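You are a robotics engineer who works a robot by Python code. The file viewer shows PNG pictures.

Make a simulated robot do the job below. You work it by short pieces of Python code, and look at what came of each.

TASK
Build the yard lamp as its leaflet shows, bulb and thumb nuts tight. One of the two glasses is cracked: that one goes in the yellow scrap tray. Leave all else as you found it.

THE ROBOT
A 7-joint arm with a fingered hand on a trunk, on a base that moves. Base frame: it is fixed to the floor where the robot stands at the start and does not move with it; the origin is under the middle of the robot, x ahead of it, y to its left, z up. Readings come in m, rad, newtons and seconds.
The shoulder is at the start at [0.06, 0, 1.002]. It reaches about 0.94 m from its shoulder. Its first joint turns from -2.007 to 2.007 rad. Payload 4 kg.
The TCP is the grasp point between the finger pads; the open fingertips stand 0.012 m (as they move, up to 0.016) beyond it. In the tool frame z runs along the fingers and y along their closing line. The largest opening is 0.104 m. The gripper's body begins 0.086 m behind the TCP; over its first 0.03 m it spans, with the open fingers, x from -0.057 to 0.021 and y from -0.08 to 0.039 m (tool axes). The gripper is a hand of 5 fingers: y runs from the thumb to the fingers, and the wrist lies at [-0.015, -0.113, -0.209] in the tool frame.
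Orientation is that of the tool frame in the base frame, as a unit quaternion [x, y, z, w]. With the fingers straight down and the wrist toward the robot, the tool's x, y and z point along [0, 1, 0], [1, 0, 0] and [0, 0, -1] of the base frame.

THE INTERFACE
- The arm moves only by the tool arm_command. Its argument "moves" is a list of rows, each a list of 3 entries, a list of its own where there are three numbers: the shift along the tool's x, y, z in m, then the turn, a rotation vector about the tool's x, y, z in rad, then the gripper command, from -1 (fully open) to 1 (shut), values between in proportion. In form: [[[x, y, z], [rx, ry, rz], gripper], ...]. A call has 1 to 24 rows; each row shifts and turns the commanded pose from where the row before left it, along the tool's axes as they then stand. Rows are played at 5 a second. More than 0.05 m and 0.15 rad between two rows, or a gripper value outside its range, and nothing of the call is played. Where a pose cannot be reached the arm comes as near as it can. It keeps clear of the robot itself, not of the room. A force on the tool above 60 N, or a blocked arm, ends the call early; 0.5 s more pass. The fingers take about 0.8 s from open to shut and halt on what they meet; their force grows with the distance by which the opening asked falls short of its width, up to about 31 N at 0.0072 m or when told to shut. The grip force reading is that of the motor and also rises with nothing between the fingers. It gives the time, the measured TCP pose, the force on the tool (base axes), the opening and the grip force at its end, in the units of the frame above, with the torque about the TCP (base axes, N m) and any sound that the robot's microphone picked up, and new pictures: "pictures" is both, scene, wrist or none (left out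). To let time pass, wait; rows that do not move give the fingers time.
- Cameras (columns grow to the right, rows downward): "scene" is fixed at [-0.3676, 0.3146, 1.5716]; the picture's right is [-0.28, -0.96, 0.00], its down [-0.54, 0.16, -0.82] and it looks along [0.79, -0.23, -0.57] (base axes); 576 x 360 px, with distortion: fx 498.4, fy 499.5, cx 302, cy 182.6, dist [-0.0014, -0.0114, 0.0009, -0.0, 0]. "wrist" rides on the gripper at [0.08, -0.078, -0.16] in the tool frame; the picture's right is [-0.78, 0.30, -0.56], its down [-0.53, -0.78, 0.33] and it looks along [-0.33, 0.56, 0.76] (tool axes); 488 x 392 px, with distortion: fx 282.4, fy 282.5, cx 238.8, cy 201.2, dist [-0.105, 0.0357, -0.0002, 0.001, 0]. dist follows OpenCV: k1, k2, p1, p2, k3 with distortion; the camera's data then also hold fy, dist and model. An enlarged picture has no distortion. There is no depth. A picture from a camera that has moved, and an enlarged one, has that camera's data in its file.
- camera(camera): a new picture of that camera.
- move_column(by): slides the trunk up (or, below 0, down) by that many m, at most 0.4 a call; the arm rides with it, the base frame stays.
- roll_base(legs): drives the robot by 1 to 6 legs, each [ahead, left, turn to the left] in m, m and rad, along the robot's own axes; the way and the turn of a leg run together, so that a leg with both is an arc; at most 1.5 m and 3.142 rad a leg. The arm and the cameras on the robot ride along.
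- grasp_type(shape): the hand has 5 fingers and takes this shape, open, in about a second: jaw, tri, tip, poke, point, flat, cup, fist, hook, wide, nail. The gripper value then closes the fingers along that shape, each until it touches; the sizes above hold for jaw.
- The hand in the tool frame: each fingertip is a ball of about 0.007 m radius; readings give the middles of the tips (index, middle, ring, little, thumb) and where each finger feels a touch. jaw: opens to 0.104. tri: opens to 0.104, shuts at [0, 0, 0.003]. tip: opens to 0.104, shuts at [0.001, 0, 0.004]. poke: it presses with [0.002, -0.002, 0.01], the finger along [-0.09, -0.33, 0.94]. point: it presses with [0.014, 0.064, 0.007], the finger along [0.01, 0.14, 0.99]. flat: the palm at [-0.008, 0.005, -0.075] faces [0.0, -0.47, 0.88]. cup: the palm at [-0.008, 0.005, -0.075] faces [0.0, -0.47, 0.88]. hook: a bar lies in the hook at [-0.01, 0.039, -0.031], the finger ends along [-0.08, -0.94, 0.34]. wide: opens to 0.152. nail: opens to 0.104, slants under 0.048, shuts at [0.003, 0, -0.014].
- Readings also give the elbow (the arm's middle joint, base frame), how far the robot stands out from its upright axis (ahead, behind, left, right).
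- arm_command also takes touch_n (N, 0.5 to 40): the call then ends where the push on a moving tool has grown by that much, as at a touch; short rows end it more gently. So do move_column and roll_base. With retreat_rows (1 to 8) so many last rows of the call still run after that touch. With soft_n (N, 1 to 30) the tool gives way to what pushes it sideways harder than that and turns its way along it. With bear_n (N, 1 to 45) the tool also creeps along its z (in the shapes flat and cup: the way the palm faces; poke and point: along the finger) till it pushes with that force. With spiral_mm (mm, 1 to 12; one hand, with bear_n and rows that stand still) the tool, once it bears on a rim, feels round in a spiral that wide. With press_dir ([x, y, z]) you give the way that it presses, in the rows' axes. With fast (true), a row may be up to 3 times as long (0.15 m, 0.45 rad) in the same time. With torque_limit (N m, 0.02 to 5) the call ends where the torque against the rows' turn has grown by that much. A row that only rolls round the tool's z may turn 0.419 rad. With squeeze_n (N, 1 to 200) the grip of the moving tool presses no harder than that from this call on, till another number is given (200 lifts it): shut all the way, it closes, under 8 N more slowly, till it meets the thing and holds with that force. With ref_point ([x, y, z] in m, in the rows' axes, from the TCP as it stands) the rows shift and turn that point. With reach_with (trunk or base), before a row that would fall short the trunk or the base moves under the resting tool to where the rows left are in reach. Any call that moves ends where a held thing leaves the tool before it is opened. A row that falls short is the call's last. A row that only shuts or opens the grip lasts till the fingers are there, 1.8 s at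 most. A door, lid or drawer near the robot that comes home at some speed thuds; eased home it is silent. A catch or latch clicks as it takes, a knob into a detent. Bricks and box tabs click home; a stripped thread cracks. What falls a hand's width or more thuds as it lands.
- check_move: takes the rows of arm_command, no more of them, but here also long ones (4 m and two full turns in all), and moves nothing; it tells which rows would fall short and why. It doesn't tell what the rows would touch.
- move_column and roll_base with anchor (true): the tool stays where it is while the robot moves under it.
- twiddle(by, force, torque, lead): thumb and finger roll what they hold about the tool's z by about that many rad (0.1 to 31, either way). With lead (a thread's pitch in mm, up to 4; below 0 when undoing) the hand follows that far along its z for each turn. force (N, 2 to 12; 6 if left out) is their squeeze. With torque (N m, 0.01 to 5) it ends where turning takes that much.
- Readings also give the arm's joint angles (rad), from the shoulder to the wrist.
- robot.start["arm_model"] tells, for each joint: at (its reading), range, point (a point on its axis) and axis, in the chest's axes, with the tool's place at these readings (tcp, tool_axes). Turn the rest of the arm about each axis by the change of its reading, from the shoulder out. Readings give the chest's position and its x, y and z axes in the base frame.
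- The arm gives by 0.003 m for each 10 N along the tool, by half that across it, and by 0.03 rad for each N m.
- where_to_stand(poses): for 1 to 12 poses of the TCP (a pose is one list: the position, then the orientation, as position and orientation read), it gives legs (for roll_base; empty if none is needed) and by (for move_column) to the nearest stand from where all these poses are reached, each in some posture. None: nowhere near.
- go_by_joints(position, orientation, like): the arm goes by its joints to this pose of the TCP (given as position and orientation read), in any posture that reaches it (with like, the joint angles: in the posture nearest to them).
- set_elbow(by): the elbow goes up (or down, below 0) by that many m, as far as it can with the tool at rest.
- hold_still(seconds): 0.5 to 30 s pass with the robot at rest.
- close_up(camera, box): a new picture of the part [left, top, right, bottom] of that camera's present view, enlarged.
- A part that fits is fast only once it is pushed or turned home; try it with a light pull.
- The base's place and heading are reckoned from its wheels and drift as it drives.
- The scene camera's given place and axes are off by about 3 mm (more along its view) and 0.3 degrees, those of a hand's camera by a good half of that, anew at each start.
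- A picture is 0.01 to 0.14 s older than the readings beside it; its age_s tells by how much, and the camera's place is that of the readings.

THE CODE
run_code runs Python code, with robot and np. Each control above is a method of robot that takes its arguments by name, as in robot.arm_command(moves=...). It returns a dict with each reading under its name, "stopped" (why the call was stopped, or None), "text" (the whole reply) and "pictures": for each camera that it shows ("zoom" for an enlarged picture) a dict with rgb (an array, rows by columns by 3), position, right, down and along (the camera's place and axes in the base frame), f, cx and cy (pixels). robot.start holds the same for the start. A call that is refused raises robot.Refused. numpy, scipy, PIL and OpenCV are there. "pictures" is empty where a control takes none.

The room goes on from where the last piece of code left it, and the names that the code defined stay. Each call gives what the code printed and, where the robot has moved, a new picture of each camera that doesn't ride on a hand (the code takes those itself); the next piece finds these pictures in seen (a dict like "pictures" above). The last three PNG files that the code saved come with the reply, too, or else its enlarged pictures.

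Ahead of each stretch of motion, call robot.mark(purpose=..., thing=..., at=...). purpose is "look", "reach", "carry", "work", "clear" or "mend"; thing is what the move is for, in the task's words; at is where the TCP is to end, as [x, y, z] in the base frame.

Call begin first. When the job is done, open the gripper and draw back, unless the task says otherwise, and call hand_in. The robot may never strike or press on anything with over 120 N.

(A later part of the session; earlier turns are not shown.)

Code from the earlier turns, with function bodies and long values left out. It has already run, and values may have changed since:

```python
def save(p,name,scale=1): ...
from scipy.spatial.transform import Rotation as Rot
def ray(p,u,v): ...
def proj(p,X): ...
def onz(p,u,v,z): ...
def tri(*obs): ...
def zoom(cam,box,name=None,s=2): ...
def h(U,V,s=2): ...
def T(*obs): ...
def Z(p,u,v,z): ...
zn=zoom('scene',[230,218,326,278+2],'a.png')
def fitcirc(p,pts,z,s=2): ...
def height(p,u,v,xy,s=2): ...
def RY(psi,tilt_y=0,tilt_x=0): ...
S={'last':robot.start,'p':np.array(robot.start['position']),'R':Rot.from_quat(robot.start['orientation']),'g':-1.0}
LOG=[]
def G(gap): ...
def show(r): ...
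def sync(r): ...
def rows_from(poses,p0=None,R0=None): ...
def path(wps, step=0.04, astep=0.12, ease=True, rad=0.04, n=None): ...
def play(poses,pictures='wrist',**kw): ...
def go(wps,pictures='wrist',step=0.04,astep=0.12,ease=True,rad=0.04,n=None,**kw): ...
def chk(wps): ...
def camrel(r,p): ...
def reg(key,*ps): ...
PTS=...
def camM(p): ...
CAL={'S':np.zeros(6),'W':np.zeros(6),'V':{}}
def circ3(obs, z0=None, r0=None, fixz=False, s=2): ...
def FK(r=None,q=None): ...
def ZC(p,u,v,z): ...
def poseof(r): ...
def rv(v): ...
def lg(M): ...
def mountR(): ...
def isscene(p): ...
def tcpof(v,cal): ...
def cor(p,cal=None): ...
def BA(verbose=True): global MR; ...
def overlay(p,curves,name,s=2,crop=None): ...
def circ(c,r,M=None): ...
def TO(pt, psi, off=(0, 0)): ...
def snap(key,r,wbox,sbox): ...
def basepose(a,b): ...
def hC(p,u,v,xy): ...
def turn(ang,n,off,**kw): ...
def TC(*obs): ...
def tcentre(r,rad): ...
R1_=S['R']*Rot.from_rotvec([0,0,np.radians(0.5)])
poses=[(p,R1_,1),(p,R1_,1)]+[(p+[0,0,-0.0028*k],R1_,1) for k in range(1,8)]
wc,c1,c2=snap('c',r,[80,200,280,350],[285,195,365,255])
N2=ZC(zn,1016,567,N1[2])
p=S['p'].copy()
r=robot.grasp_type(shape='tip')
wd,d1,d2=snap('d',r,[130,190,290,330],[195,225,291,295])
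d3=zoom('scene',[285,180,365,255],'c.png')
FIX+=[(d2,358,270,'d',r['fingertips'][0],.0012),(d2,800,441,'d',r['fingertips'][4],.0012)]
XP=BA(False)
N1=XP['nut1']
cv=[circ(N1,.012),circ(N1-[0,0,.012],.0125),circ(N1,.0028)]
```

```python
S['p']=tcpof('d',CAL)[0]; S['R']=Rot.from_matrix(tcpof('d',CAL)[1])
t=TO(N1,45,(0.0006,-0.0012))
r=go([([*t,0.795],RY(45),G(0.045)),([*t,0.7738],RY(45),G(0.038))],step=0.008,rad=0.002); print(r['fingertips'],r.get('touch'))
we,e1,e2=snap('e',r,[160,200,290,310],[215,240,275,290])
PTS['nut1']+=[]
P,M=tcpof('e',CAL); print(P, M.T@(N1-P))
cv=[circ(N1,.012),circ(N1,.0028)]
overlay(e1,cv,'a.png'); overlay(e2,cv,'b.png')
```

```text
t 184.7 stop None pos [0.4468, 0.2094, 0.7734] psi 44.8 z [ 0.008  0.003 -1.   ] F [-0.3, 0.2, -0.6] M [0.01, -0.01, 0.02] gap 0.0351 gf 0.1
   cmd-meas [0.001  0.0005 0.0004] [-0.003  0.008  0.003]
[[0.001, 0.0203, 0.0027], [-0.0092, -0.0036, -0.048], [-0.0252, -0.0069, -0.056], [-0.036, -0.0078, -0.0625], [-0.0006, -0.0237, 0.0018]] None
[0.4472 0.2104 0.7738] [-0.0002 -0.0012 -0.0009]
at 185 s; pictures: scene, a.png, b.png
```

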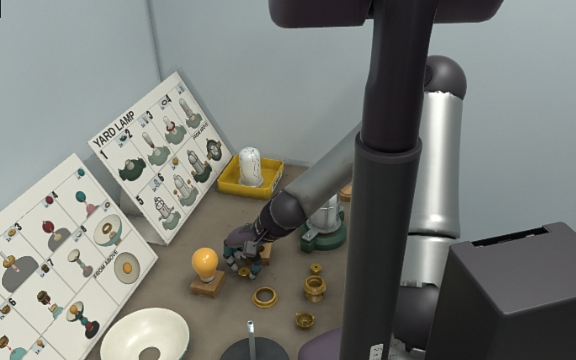

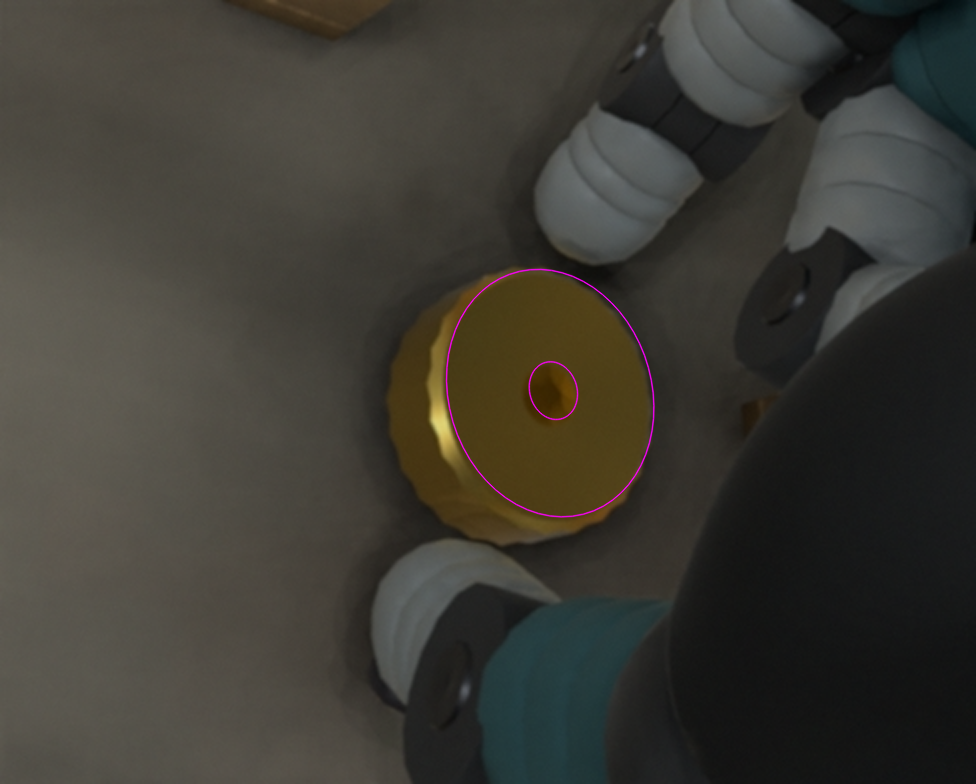

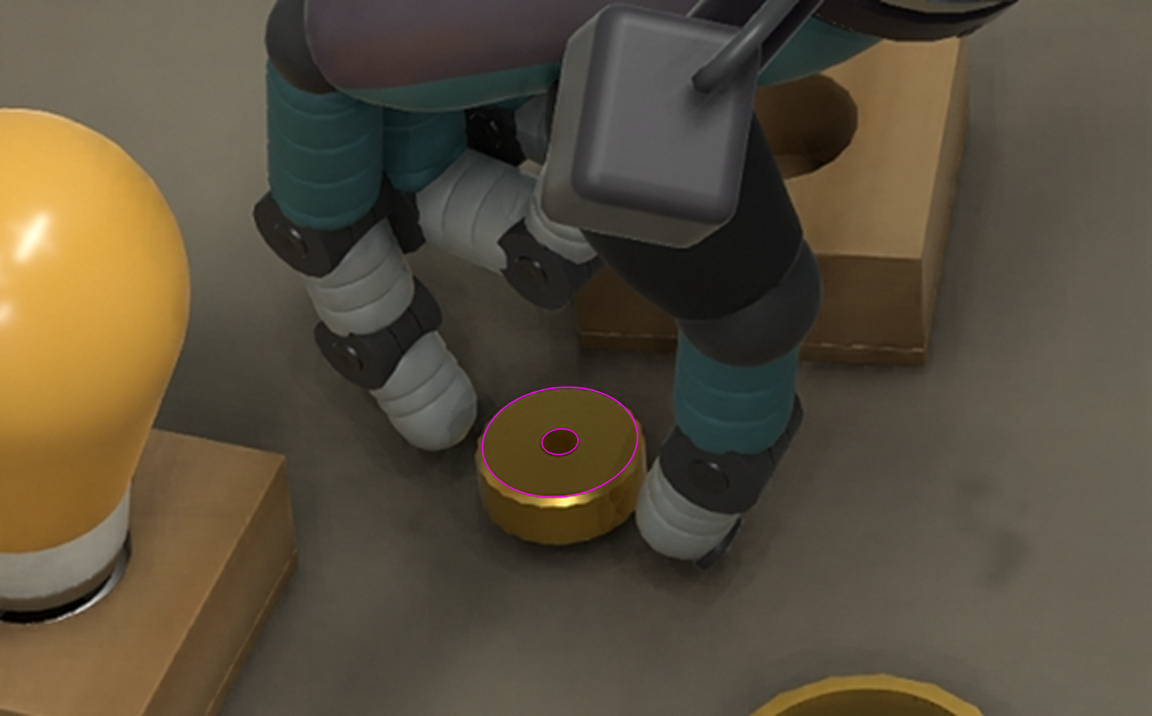

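```python
r=play([(S['p'],S['R'],1.0)],squeeze_n=6); print(r['fingertips'],r.get('touch'))
assert r['finger_gap']>0.015
off=tcentre(r,0.0125); print(off)
f1=zoom('wrist',[160,200,290,310],'c.png')
sF=XP['sF2']; t=TO(sF,39,(0.0003,off[1])); p=S['p'].copy()
robot.mark(purpose='carry',thing='thumb nut',at=[float(t[0]),float(t[1]),0.823])
r=go([([p[0],p[1],0.86],RY(45),1),([0.495,0.11,0.96],RY(42),1),([t[0]+0.006,t[1]-0.008,0.96],RY(39),1),([t[0]+0.002,t[1]-0.003,0.88],RY(39),1),([*t,0.832],RY(39),1)],step=0.03,rad=0.03)
print(r['fingertips'],r.get('touch'))
wg,g1,g2=snap('g',r,[160,200,290,310],[305,180,365,230]); save(g1,'a.png',2); save(g2,'b.png',2)
```

```text
t 186.4 stop None pos [0.4468, 0.2094, 0.7734] psi 44.8 z [ 0.008  0.003 -1.   ] F [-1.3, -0.5, -0.6] M [0.02, 0.0, 0.0] gap 0.0189 gf 5.8
   cmd-meas [0.001  0.0005 0.0004] [-0.003  0.008  0.003]
[[0.0002, 0.0169, 0.0042], [-0.0089, -0.0036, -0.0537], [-0.0249, -0.0071, -0.0604], [-0.0365, -0.0074, -0.0668], [0.0, -0.019, 0.0034]] [[-0.0005, 0.0121, 0.004], None, None, None, [-0.0004, -0.0132, 0.0026]]
[-0.0004 -0.0005]
t 191.3 stop None pos [0.571, -0.0539, 0.8319] psi 39.1 z [ 0.007  0.001 -1.   ] F [0.3, 0.0, -0.8] M [-0.01, -0.02, 0.04] gap 0.0189 gf 6.2
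   cmd-meas [ 0.0004 -0.002   0.0001] [-0.001  0.007 -0.001]
[[0.0002, 0.0169, 0.0042], [-0.0088, -0.0035, -0.0582], [-0.0245, -0.0039, -0.0659], [-0.0375, -0.0051, -0.0712], [0.0, -0.019, 0.0034]] [[0.0004, 0.0135, 0.0036], None, None, None, [0.0, -0.0134, 0.0032]]
at 191 s; pictures: scene, c.png, a.png, b.png
```

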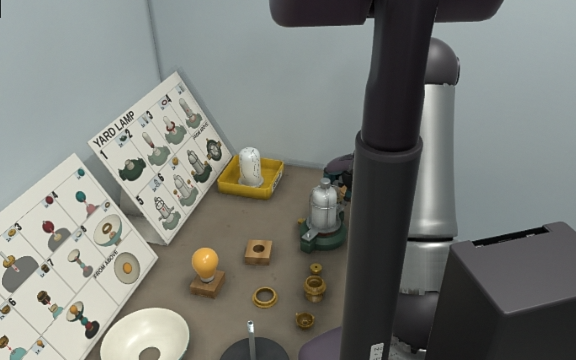

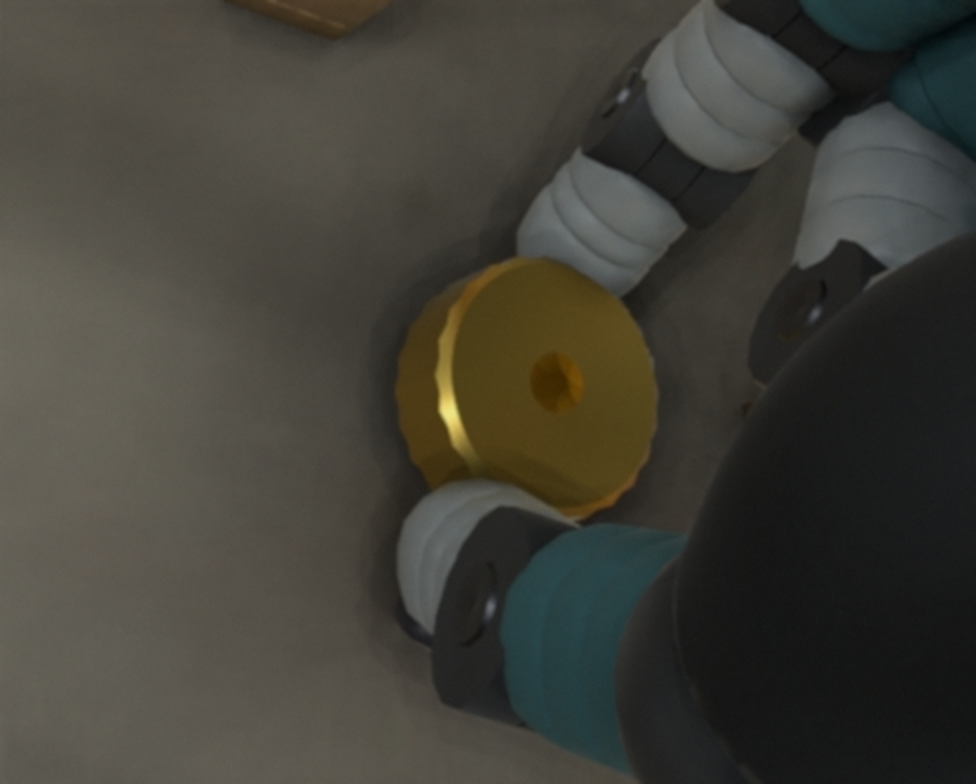

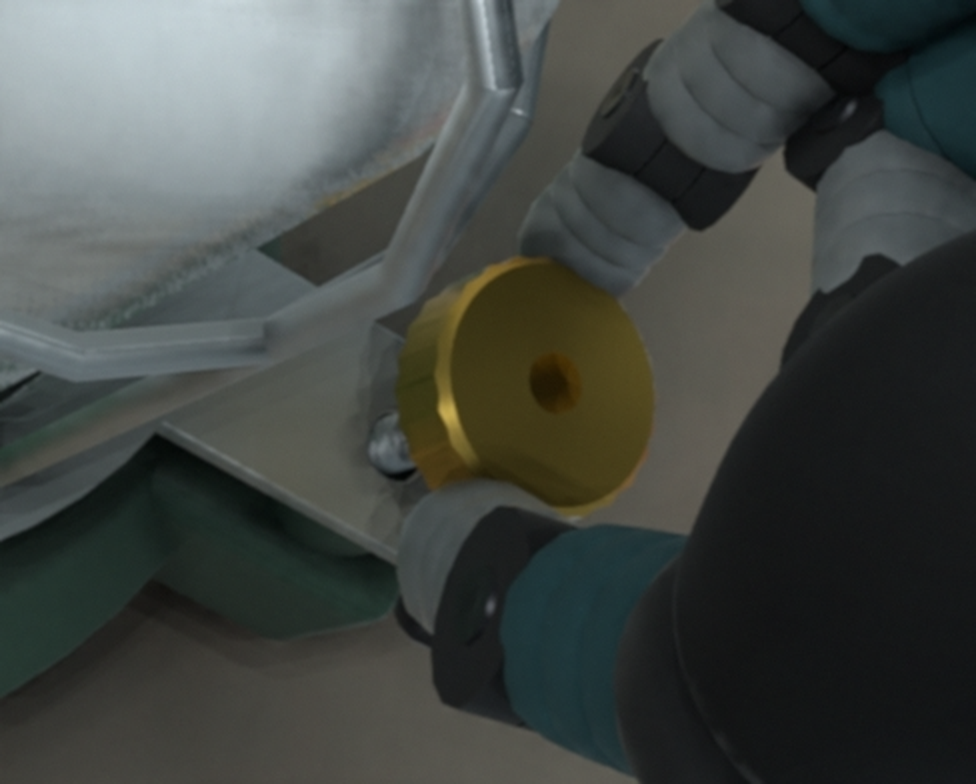

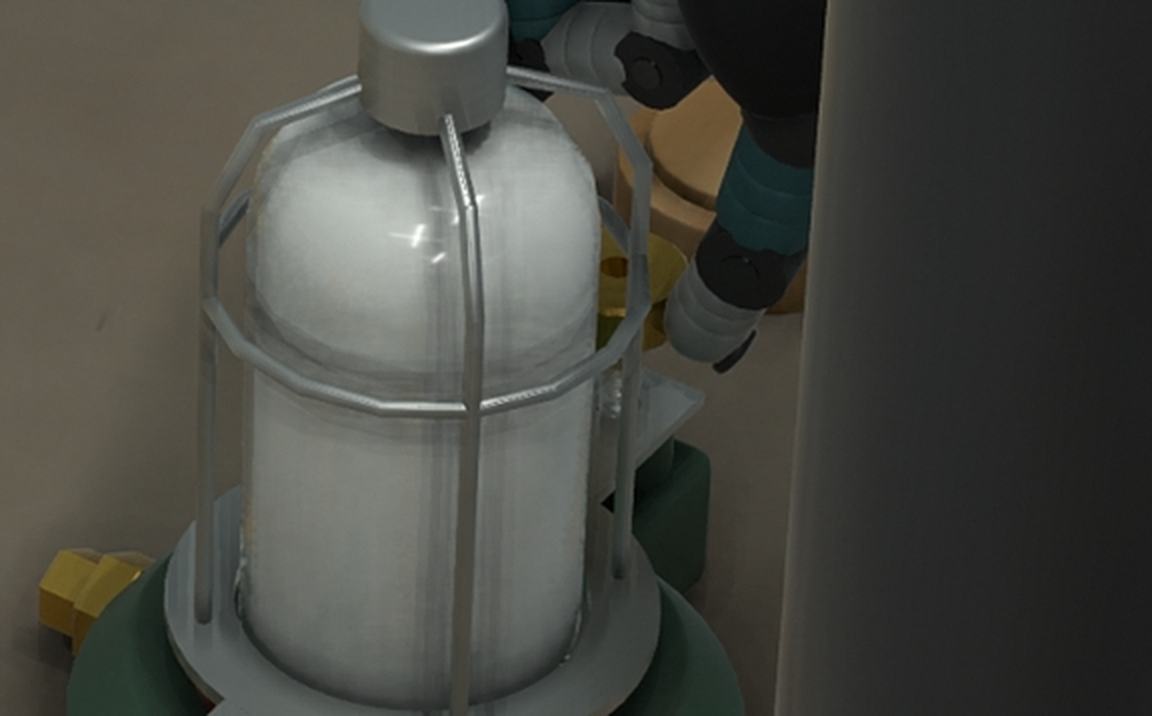

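```python
g3=zoom('wrist',[195,245,240,281]); reg('g',g3); g4=zoom('scene',[328,192,358,218]); reg('S',g4)
PTS['ng']=[(g1,555,384),(g2,616,266)]; PTS['jg']=[(g1,160,428),(g2,601,502)]
XP=BA(False); print(XP['ng'],XP['jg'],XP['sF2'],CAL['V']['g'],tcpof('g',CAL)[0])
sF=XP['sF2']; ng=XP['ng']
cv=[circ(sF,.0028),circ([*sF[:2],.802],.0028),circ([*sF[:2],ng[2]],.0028),circ(ng,.012)]
overlay(g3,cv,'a.png'); overlay(g4,cv,'b.png'); overlay(g1,cv,'c.png')
```

```text
[ 0.5715 -0.0553  0.8314] [ 0.5452 -0.0434  0.8025] [ 0.5708 -0.0559  0.8097] [ 0.0002 -0.001  -0.0005 -0.0004  0.0004 -0.0002] [ 0.5712 -0.0549  0.8314]
at 191 s; pictures: a.png, b.png, c.png
```

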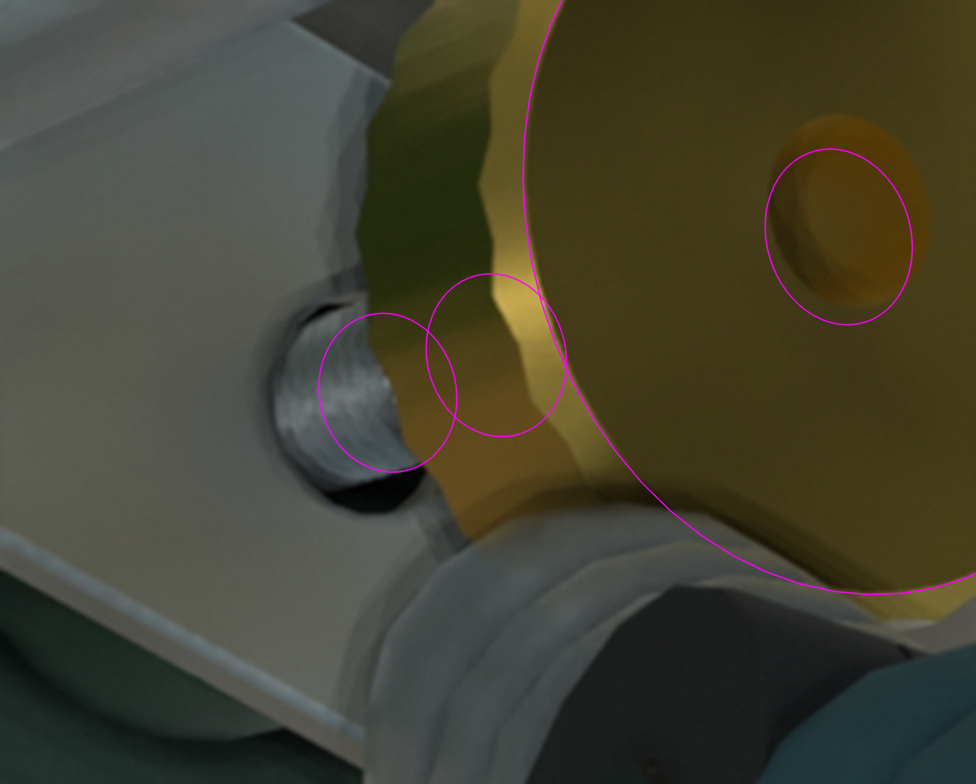

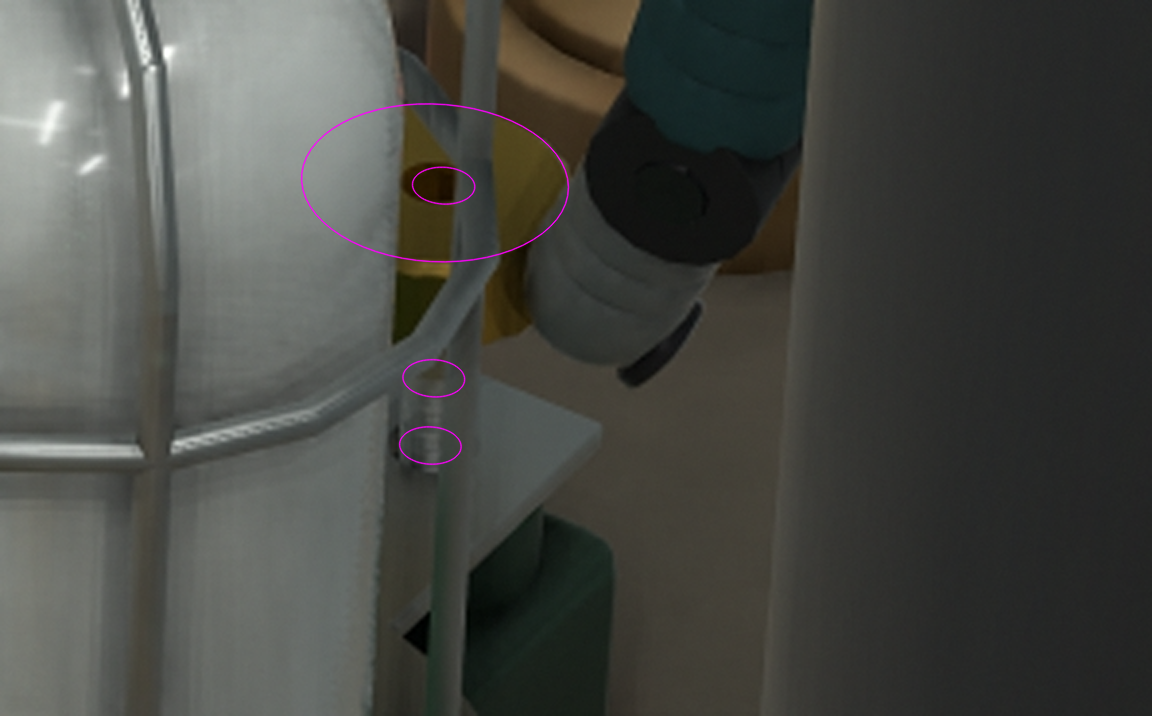

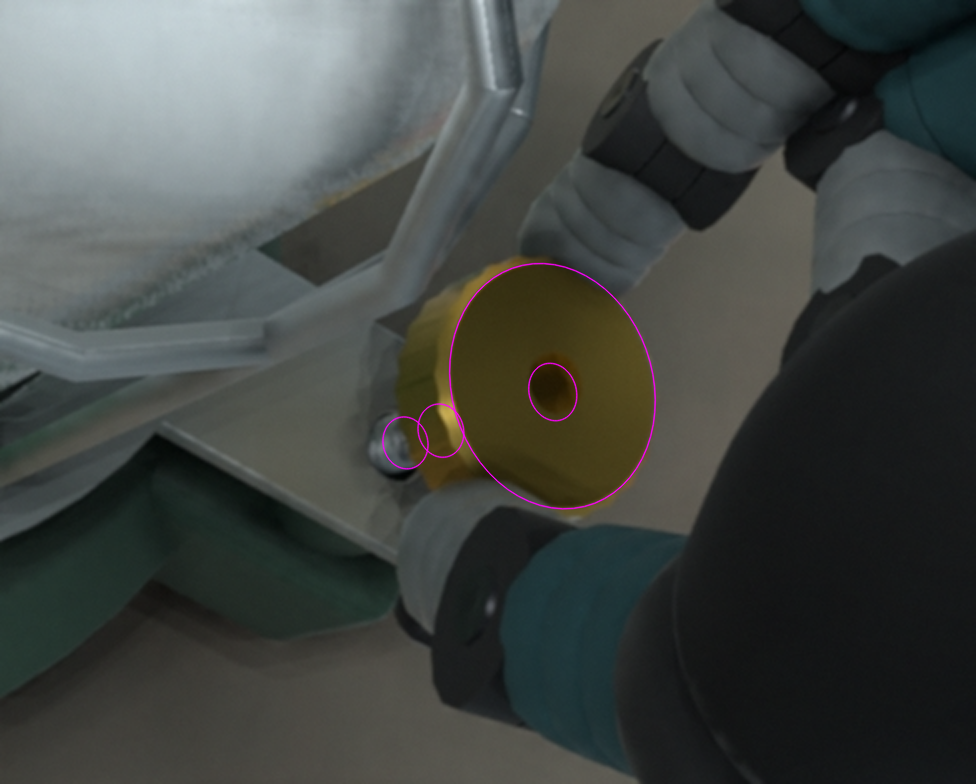

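```python
p=S['p']+[-0.0009,-0.0008,0]
poses=[(p+[0,0,-0.001],RY(39),1)]+[(p+[0,0,-0.001-0.002*k],RY(39),1) for k in range(1,9)]
r=play(poses,touch_n=2)
print(r['fingertips'],r.get('touch'))
wh,h1,h2=snap('h',r,[160,200,290,310],[328,192,358,218])
PTS['jg']+=[]
cv=[circ([*sF[:2],z],rr) for z,rr in [(0.8235,.003),(0.8235,.012)]]
overlay(h1,cv,'a.png'); overlay(h2,cv,'b.png')
```

```text
t 193.2 stop stopped in row 7: the force on the tool changed by as much as was asked; the commanded pose now lies on the row's line, as far along as the tool got pos [0.5699, -0.0566, 0.8232] psi 39.2 z [ 0.007  0.001 -1.   ] F [-1.0, -0.7, -3.7] M [0.04, -0.04, -0.01] gap 0.0191 gf 5.8
   cmd-meas [0. 0. 0.] [0. 0. 0.]
[[0.0002, 0.0169, 0.0042], [-0.0088, -0.0035, -0.0582], [-0.0245, -0.0039, -0.0659], [-0.0375, -0.0051, -0.0712], [0.0, -0.019, 0.0034]] [[0.0, 0.0116, 0.0042], None, None, None, [0.0002, -0.0136, 0.0028]]
at 193 s; pictures: scene, a.png, b.png
```

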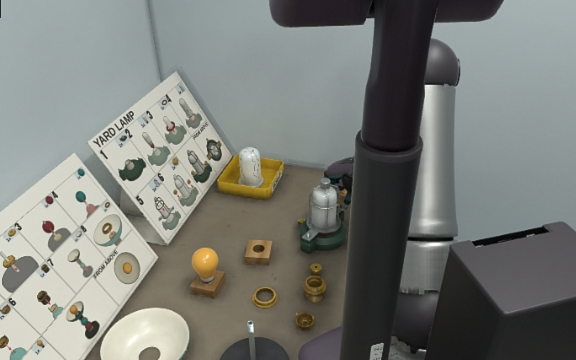

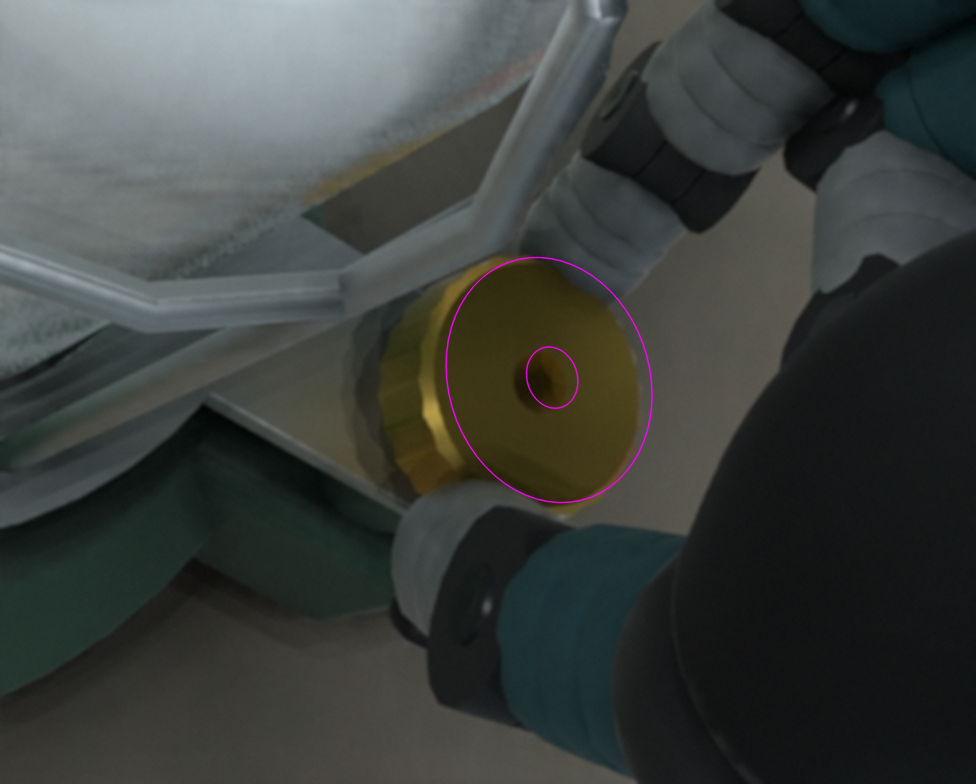

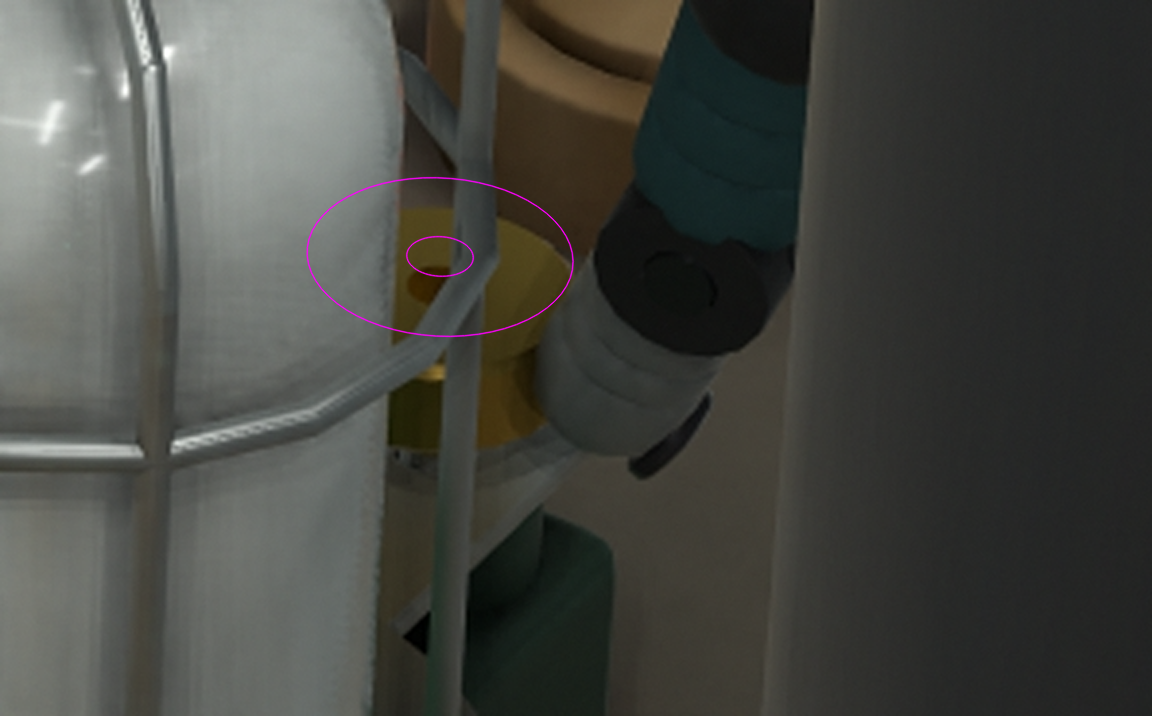

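```python
print(TC((h1,540,383),(h2,437,286)))
robot.mark(purpose='work',thing='thumb nut',at=[0.570,-0.056,0.818])
r=play([(S['p']+[0,0,-0.0012],S['R'],1)],pictures=None)
r=robot.twiddle(by=12.5,force=6,lead=1.0); LOG.append(r); sync(r); print(r['text'])
wi,i1,i2=snap('i',r,[160,200,290,310],[328,192,358,218])
overlay(i1,cv,'a.png'); overlay(i2,cv,'b.png')
```

```text
(array([ 0.5724, -0.0563,  0.8188]), [0.0001, 0.0001])
t 193.7 stop None pos [0.5702, -0.057, 0.8236] psi 39.1 z [ 0.01   0.002 -1.   ] F [-0.2, 0.0, -0.2] M [0.0, 0.03, -0.01] gap 0.0191 gf 6.3
   cmd-meas [-0.0003  0.0004 -0.0016] [-0.001  0.003  0.002]
t: 227.8
position: [0.5702, -0.0575, 0.8214]
orientation: [0.43, 0.903, 0.003, 0.004]
wrist_force: [0.3, 0.3, -0.7]
moment: [0.0, 0.02, -0.01]
finger_gap: 0.0278
gripper_force: 0.1
shape: tip
fingertips: [[0.0055, 0.0211, 0.0049], [-0.0086, -0.003, -0.0505], [-0.0248, -0.0046, -0.06], [-0.0375, -0.0068, -0.0656], [-0.0051, -0.0224, 0.0026]]
joint angles: [0.293, 0.637, -0.03, 1.74, 1.045, 0.649, -1.826]
elbow: [0.2592, -0.0623, 1.2841]
trunk travel left (down, up): [-0.582, 0.408]
robot x, y, heading: [0.0008, -0.0006, 0.0]
stands out: [0.626, 0.276, 0.276, 0.276]
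chest position: [0.0008, 0.0003, 1.0021]
chest axes: [[1.0, -0.0001, -0.0016], [0.0001, 1.0, -0.0002], [0.0016, 0.0002, 1.0]]
fingers rolled: 12.479
strokes: 17
at 228 s; pictures: scene, a.png, b.png
```

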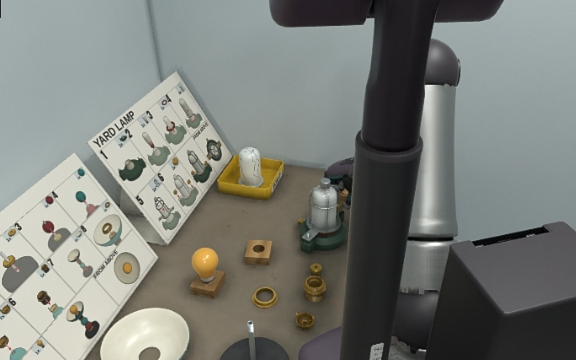

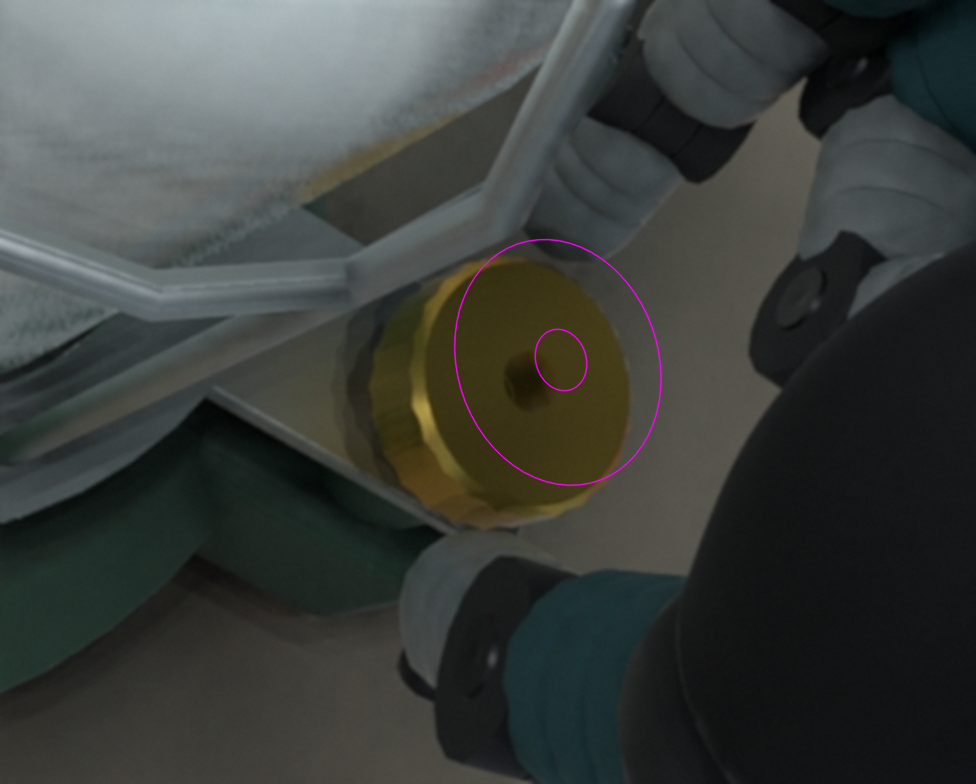

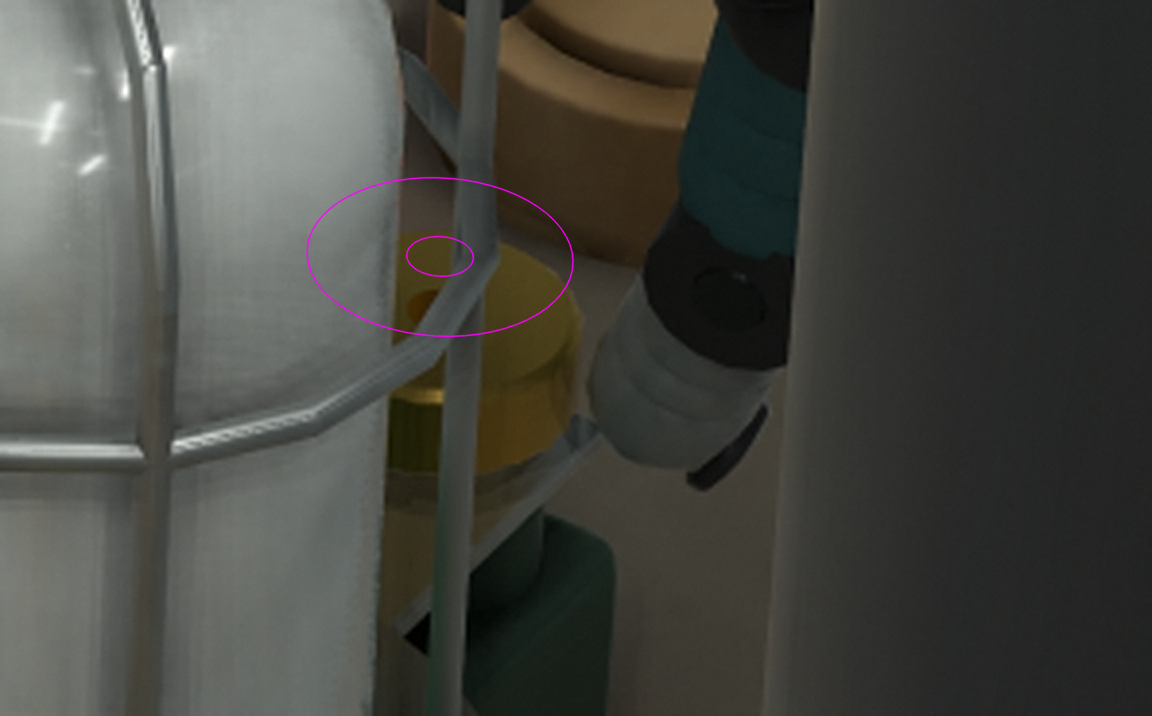

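```python
print(TC((i1,530,382),(i2,436,310)))
S['g']=G(0.030)
p=S['p']+[0.001,0.0012,-0.0045]
r=play([(S['p']+0.5*(p-S['p']),RY(39),S['g']),(p,RY(39),S['g'])],pictures=None); print(r['fingertips'])
r=robot.twiddle(by=12.5,force=9,lead=1.25); LOG.append(r); sync(r); print(r['text'])
wj,j1,j2=snap('j',r,[160,200,290,310],[328,192,358,218])
overlay(j1,cv,'a.png'); overlay(j2,cv,'b.png')
```

```text
(array([ 0.5719, -0.0567,  0.8161]), [0.0005, 0.0005])
t 228.6 stop None pos [0.5713, -0.0556, 0.818] psi 39.1 z [-0.001  0.003 -1.   ] F [-0.1, 0.3, -0.4] M [-0.02, 0.01, -0.02] gap 0.0287 gf 0.1
   cmd-meas [-0.0001 -0.0007 -0.0011] [-0.003 -0.001 -0.001]
[[0.0004, 0.0241, 0.0035], [-0.0092, -0.0043, -0.047], [-0.0247, -0.0075, -0.0548], [-0.0357, -0.008, -0.0616], [0.0001, -0.0229, 0.0027]]
t: 266.9
position: [0.5708, -0.0567, 0.8146]
orientation: [0.43, 0.903, 0.001, -0.001]
wrist_force: [-0.9, 0.3, -0.1]
mean force: [-1.1, -0.82, 0.16]
moment: [0.0, 0.0, 0.0]
finger_gap: 0.0293
gripper_force: 0.0
shape: tip
fingertips: [[0.0024, 0.0208, 0.005], [-0.0081, -0.0038, -0.0505], [-0.0259, -0.0067, -0.0589], [-0.0353, -0.0084, -0.0658], [-0.002, -0.0244, 0.0036]]
joint angles: [0.291, 0.654, -0.028, 1.733, 1.045, 0.644, -1.822]
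elbow: [0.2643, -0.0596, 1.2774]
trunk travel left (down, up): [-0.582, 0.408]
robot x, y, heading: [0.0008, -0.0006, 0.0]
stands out: [0.628, 0.276, 0.276, 0.276]
chest position: [0.0007, 0.0003, 1.0021]
chest axes: [[1.0, 0.0, -0.0016], [0.0, 1.0, -0.0002], [0.0016, 0.0002, 1.0]]
fingers rolled: 12.165
strokes: 18
stopped: it turns too hard, or the strokes slip, at about 0.11 N m
at 267 s; pictures: scene, a.png, b.png
```

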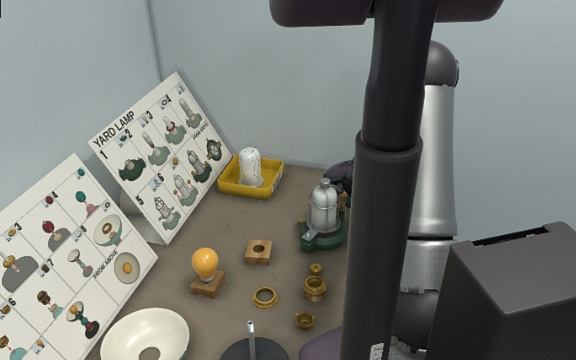

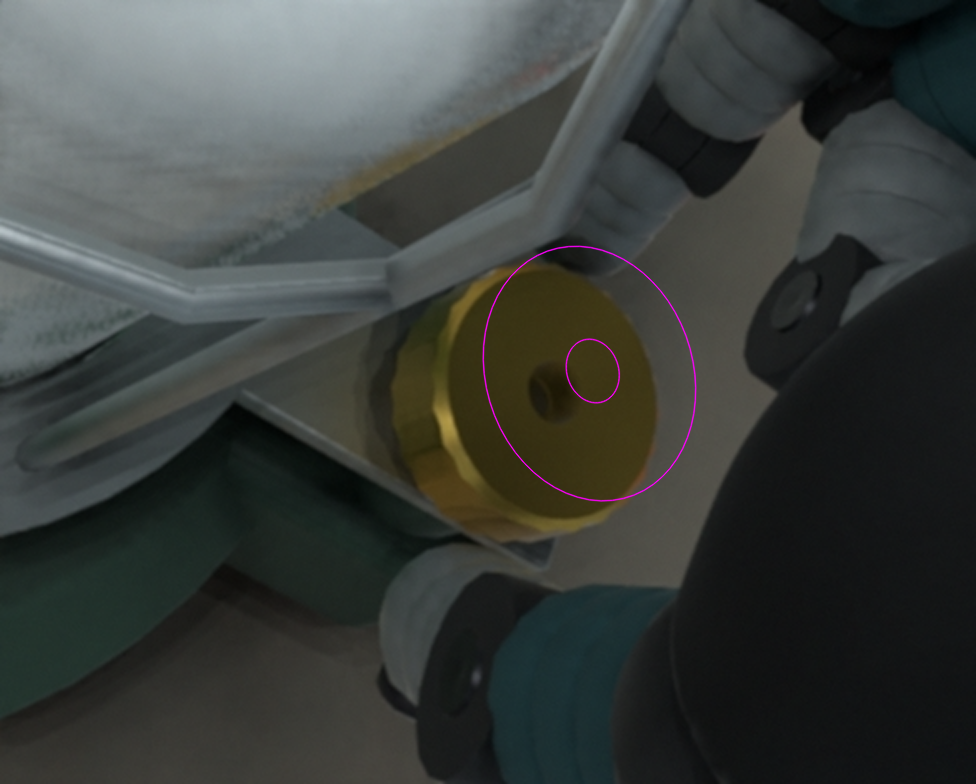

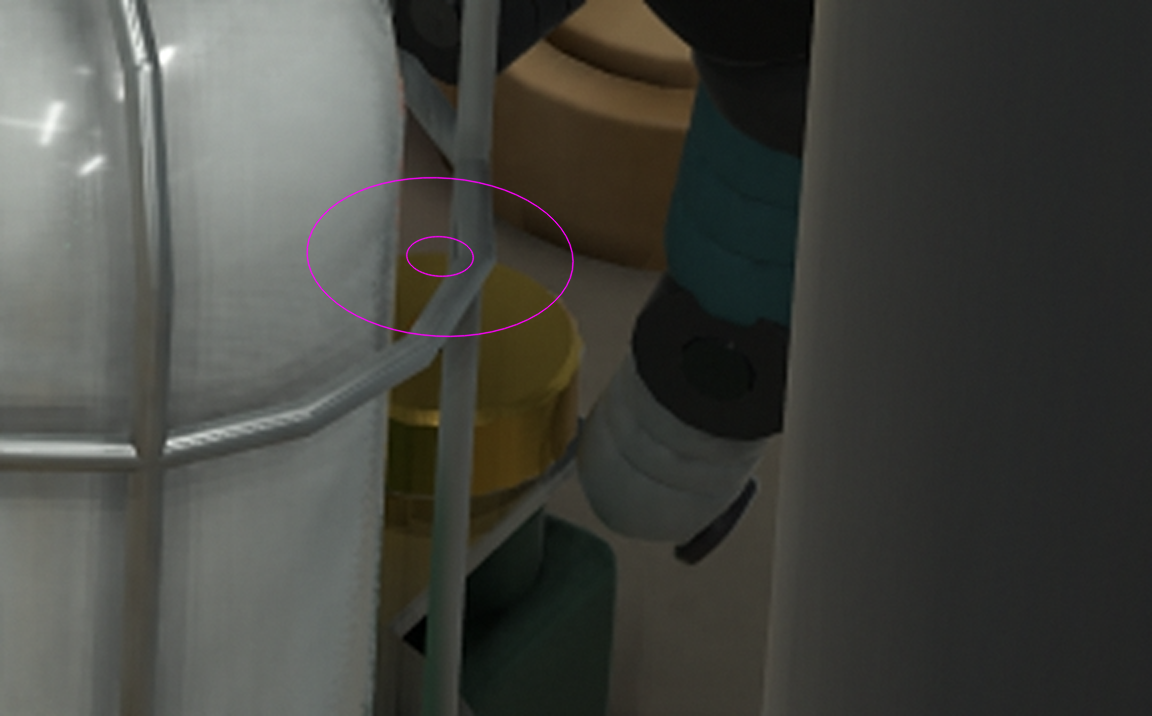

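```python
r=play([(S['p'],S['R'],1.0)],squeeze_n=18,pictures=None); print(r['fingertips'],r.get('touch'))
off=tcentre(r,0.0125); print(off)
ref=zoom('scene',[285,195,365,255])
if np.linalg.norm(r['wrist_force'][:2])<4 and abs(off[0])<0.003:
    r=turn(0.2,10,[off[0]*0.5,off[1],0],torque_limit=0.17); print(r['fingertips'],r.get('touch'))
wk,k1,k2=snap('k',r,[160,200,290,310],[285,195,365,255]); save(k1,'a.png',2); save(k2,'b.png',2)
```

```text
t 268.3 stop None pos [0.5706, -0.0572, 0.8143] psi 39.1 z [-0.003  0.004 -1.   ] F [-1.6, -0.9, 0.4] M [-0.01, -0.03, 0.05] gap 0.0188 gf 18.1
   cmd-meas [0.0002 0.0005 0.0003] [-0.001 -0.002 -0.   ]
[[0.0005, 0.0148, 0.0046], [-0.0087, -0.0025, -0.0537], [-0.0252, -0.0065, -0.0609], [-0.0347, -0.0079, -0.0664], [0.0007, -0.0187, 0.0032]] [[0.0006, 0.0109, 0.0047], None, None, None, [0.0004, -0.0149, 0.0032]]
[ 0.0005 -0.002 ]
t 270.7 stop None pos [0.5708, -0.0569, 0.8143] psi 27.8 z [-0.004  0.    -1.   ] F [-3.1, -1.2, 0.4] M [-0.01, 0.0, 0.11] gap 0.0183 gf 17.8
   cmd-meas [ 0.0002 -0.0002  0.0003] [ 0.002 -0.004 -0.004]
[[0.0013, 0.0138, 0.0044], [-0.0089, -0.0021, -0.0595], [-0.0248, -0.0039, -0.0653], [-0.0374, -0.0051, -0.0706], [-0.0031, -0.0196, 0.003]] [[0.001, 0.0116, 0.0036], None, None, None, [-0.0019, -0.0145, 0.0031]]
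at 271 s; pictures: scene, a.png, b.png
```

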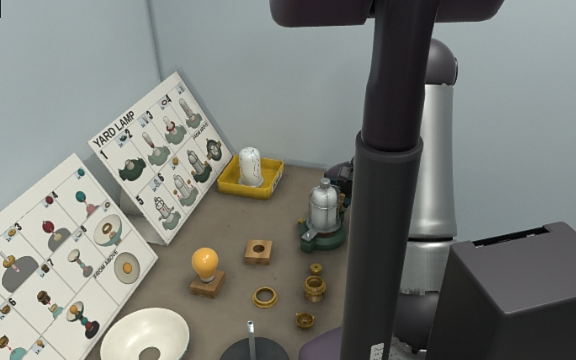

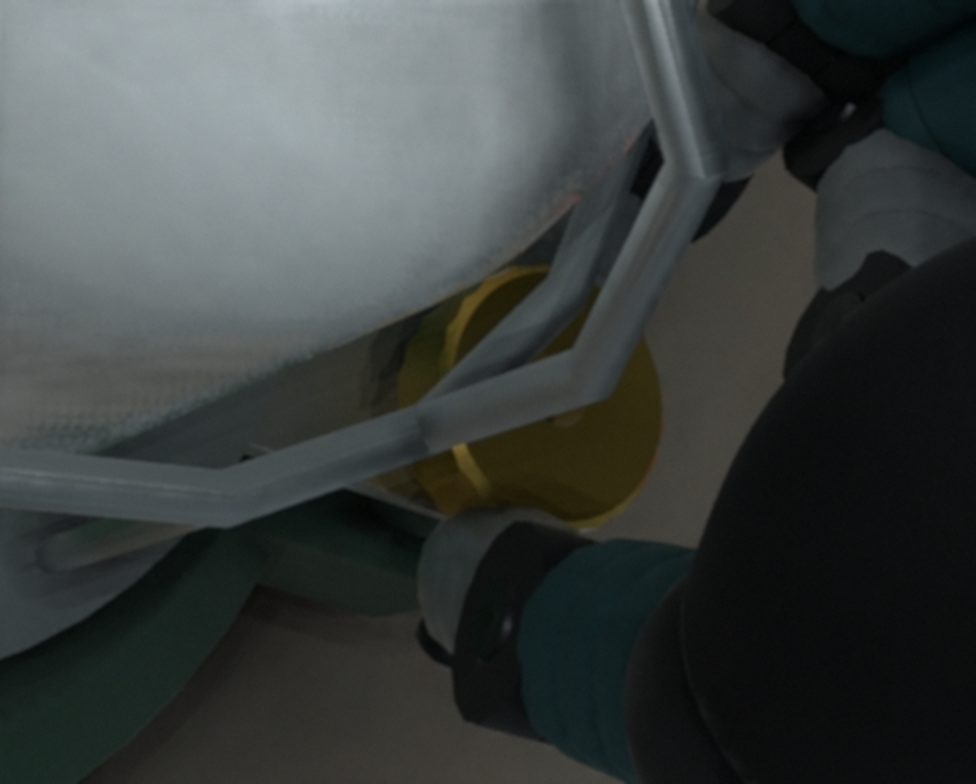

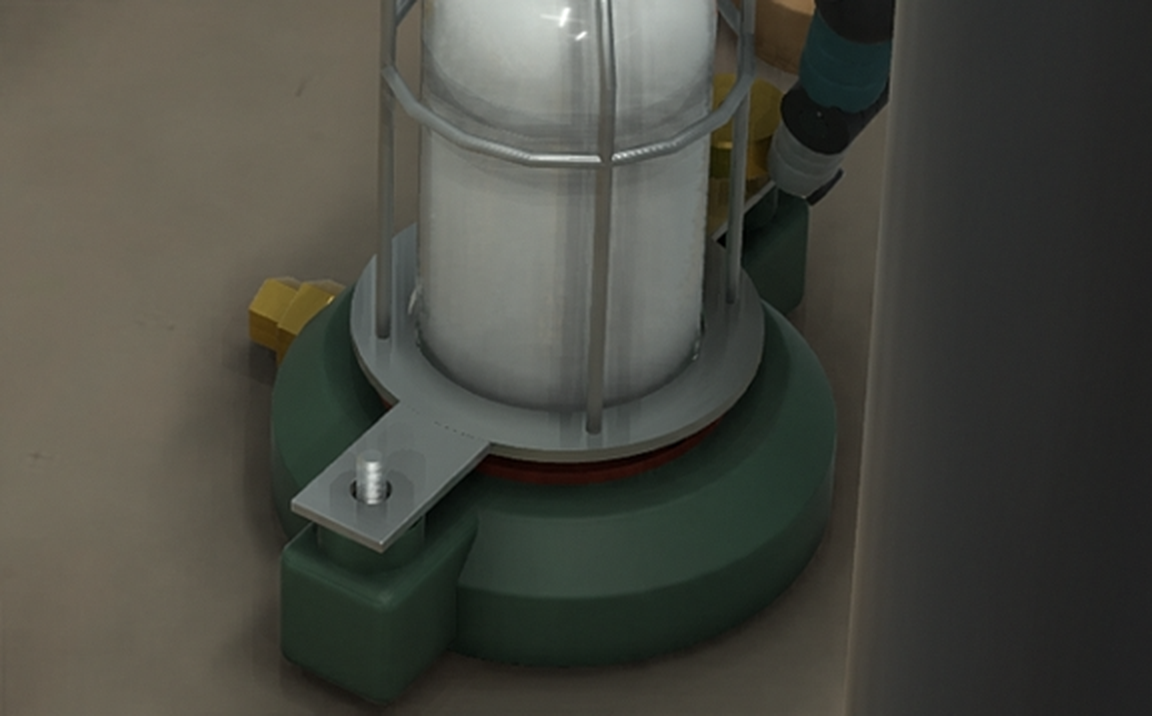

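```python
c=np.array(r['position'])+S['R'].apply([-0.0004,-0.0015,0]); print(c)
robot.mark(purpose='reach',thing='thumb nut',at=[0.5705,-0.057,0.8135])
r=robot.grasp_type(shape='tri'); S['g']=-1; sync(r); show(r)
NF=np.array([0.5703,-0.0572])
t=TO(NF,48,(0,-0.001))
r=go([([*t,0.8135],RY(48),G(0.04))],astep=0.1); print(r['fingertips'],r.get('touch'))
wl,l1,l2=snap('l',r,[160,200,290,310],[285,195,365,255]); save(l1,'a.png',2); save(l2,'b.png',2)
```

```text
[ 0.5697 -0.0579  0.8143]
t 271.6 stop None pos [0.5714, -0.0558, 0.8153] psi 27.7 z [-0.007 -0.    -1.   ] F [0.4, 0.2, -0.5] M [-0.02, -0.02, 0.0] gap 0.0928 gf 0.0
t 273.5 stop None pos [0.569, -0.0558, 0.8126] psi 47.7 z [ 0.004 -0.001 -1.   ] F [-0.1, -0.6, -0.7] M [0.01, -0.02, 0.0] gap 0.0373 gf 0.0
   cmd-meas [ 0.002  -0.0007  0.0009] [0.001 0.004 0.006]
[[0.009, 0.0227, 0.0038], [-0.0088, 0.024, 0.0034], [-0.0258, -0.0075, -0.0579], [-0.0353, -0.0082, -0.0625], [0.0006, -0.0248, 0.0015]] None
at 274 s; pictures: scene, a.png, b.png
```

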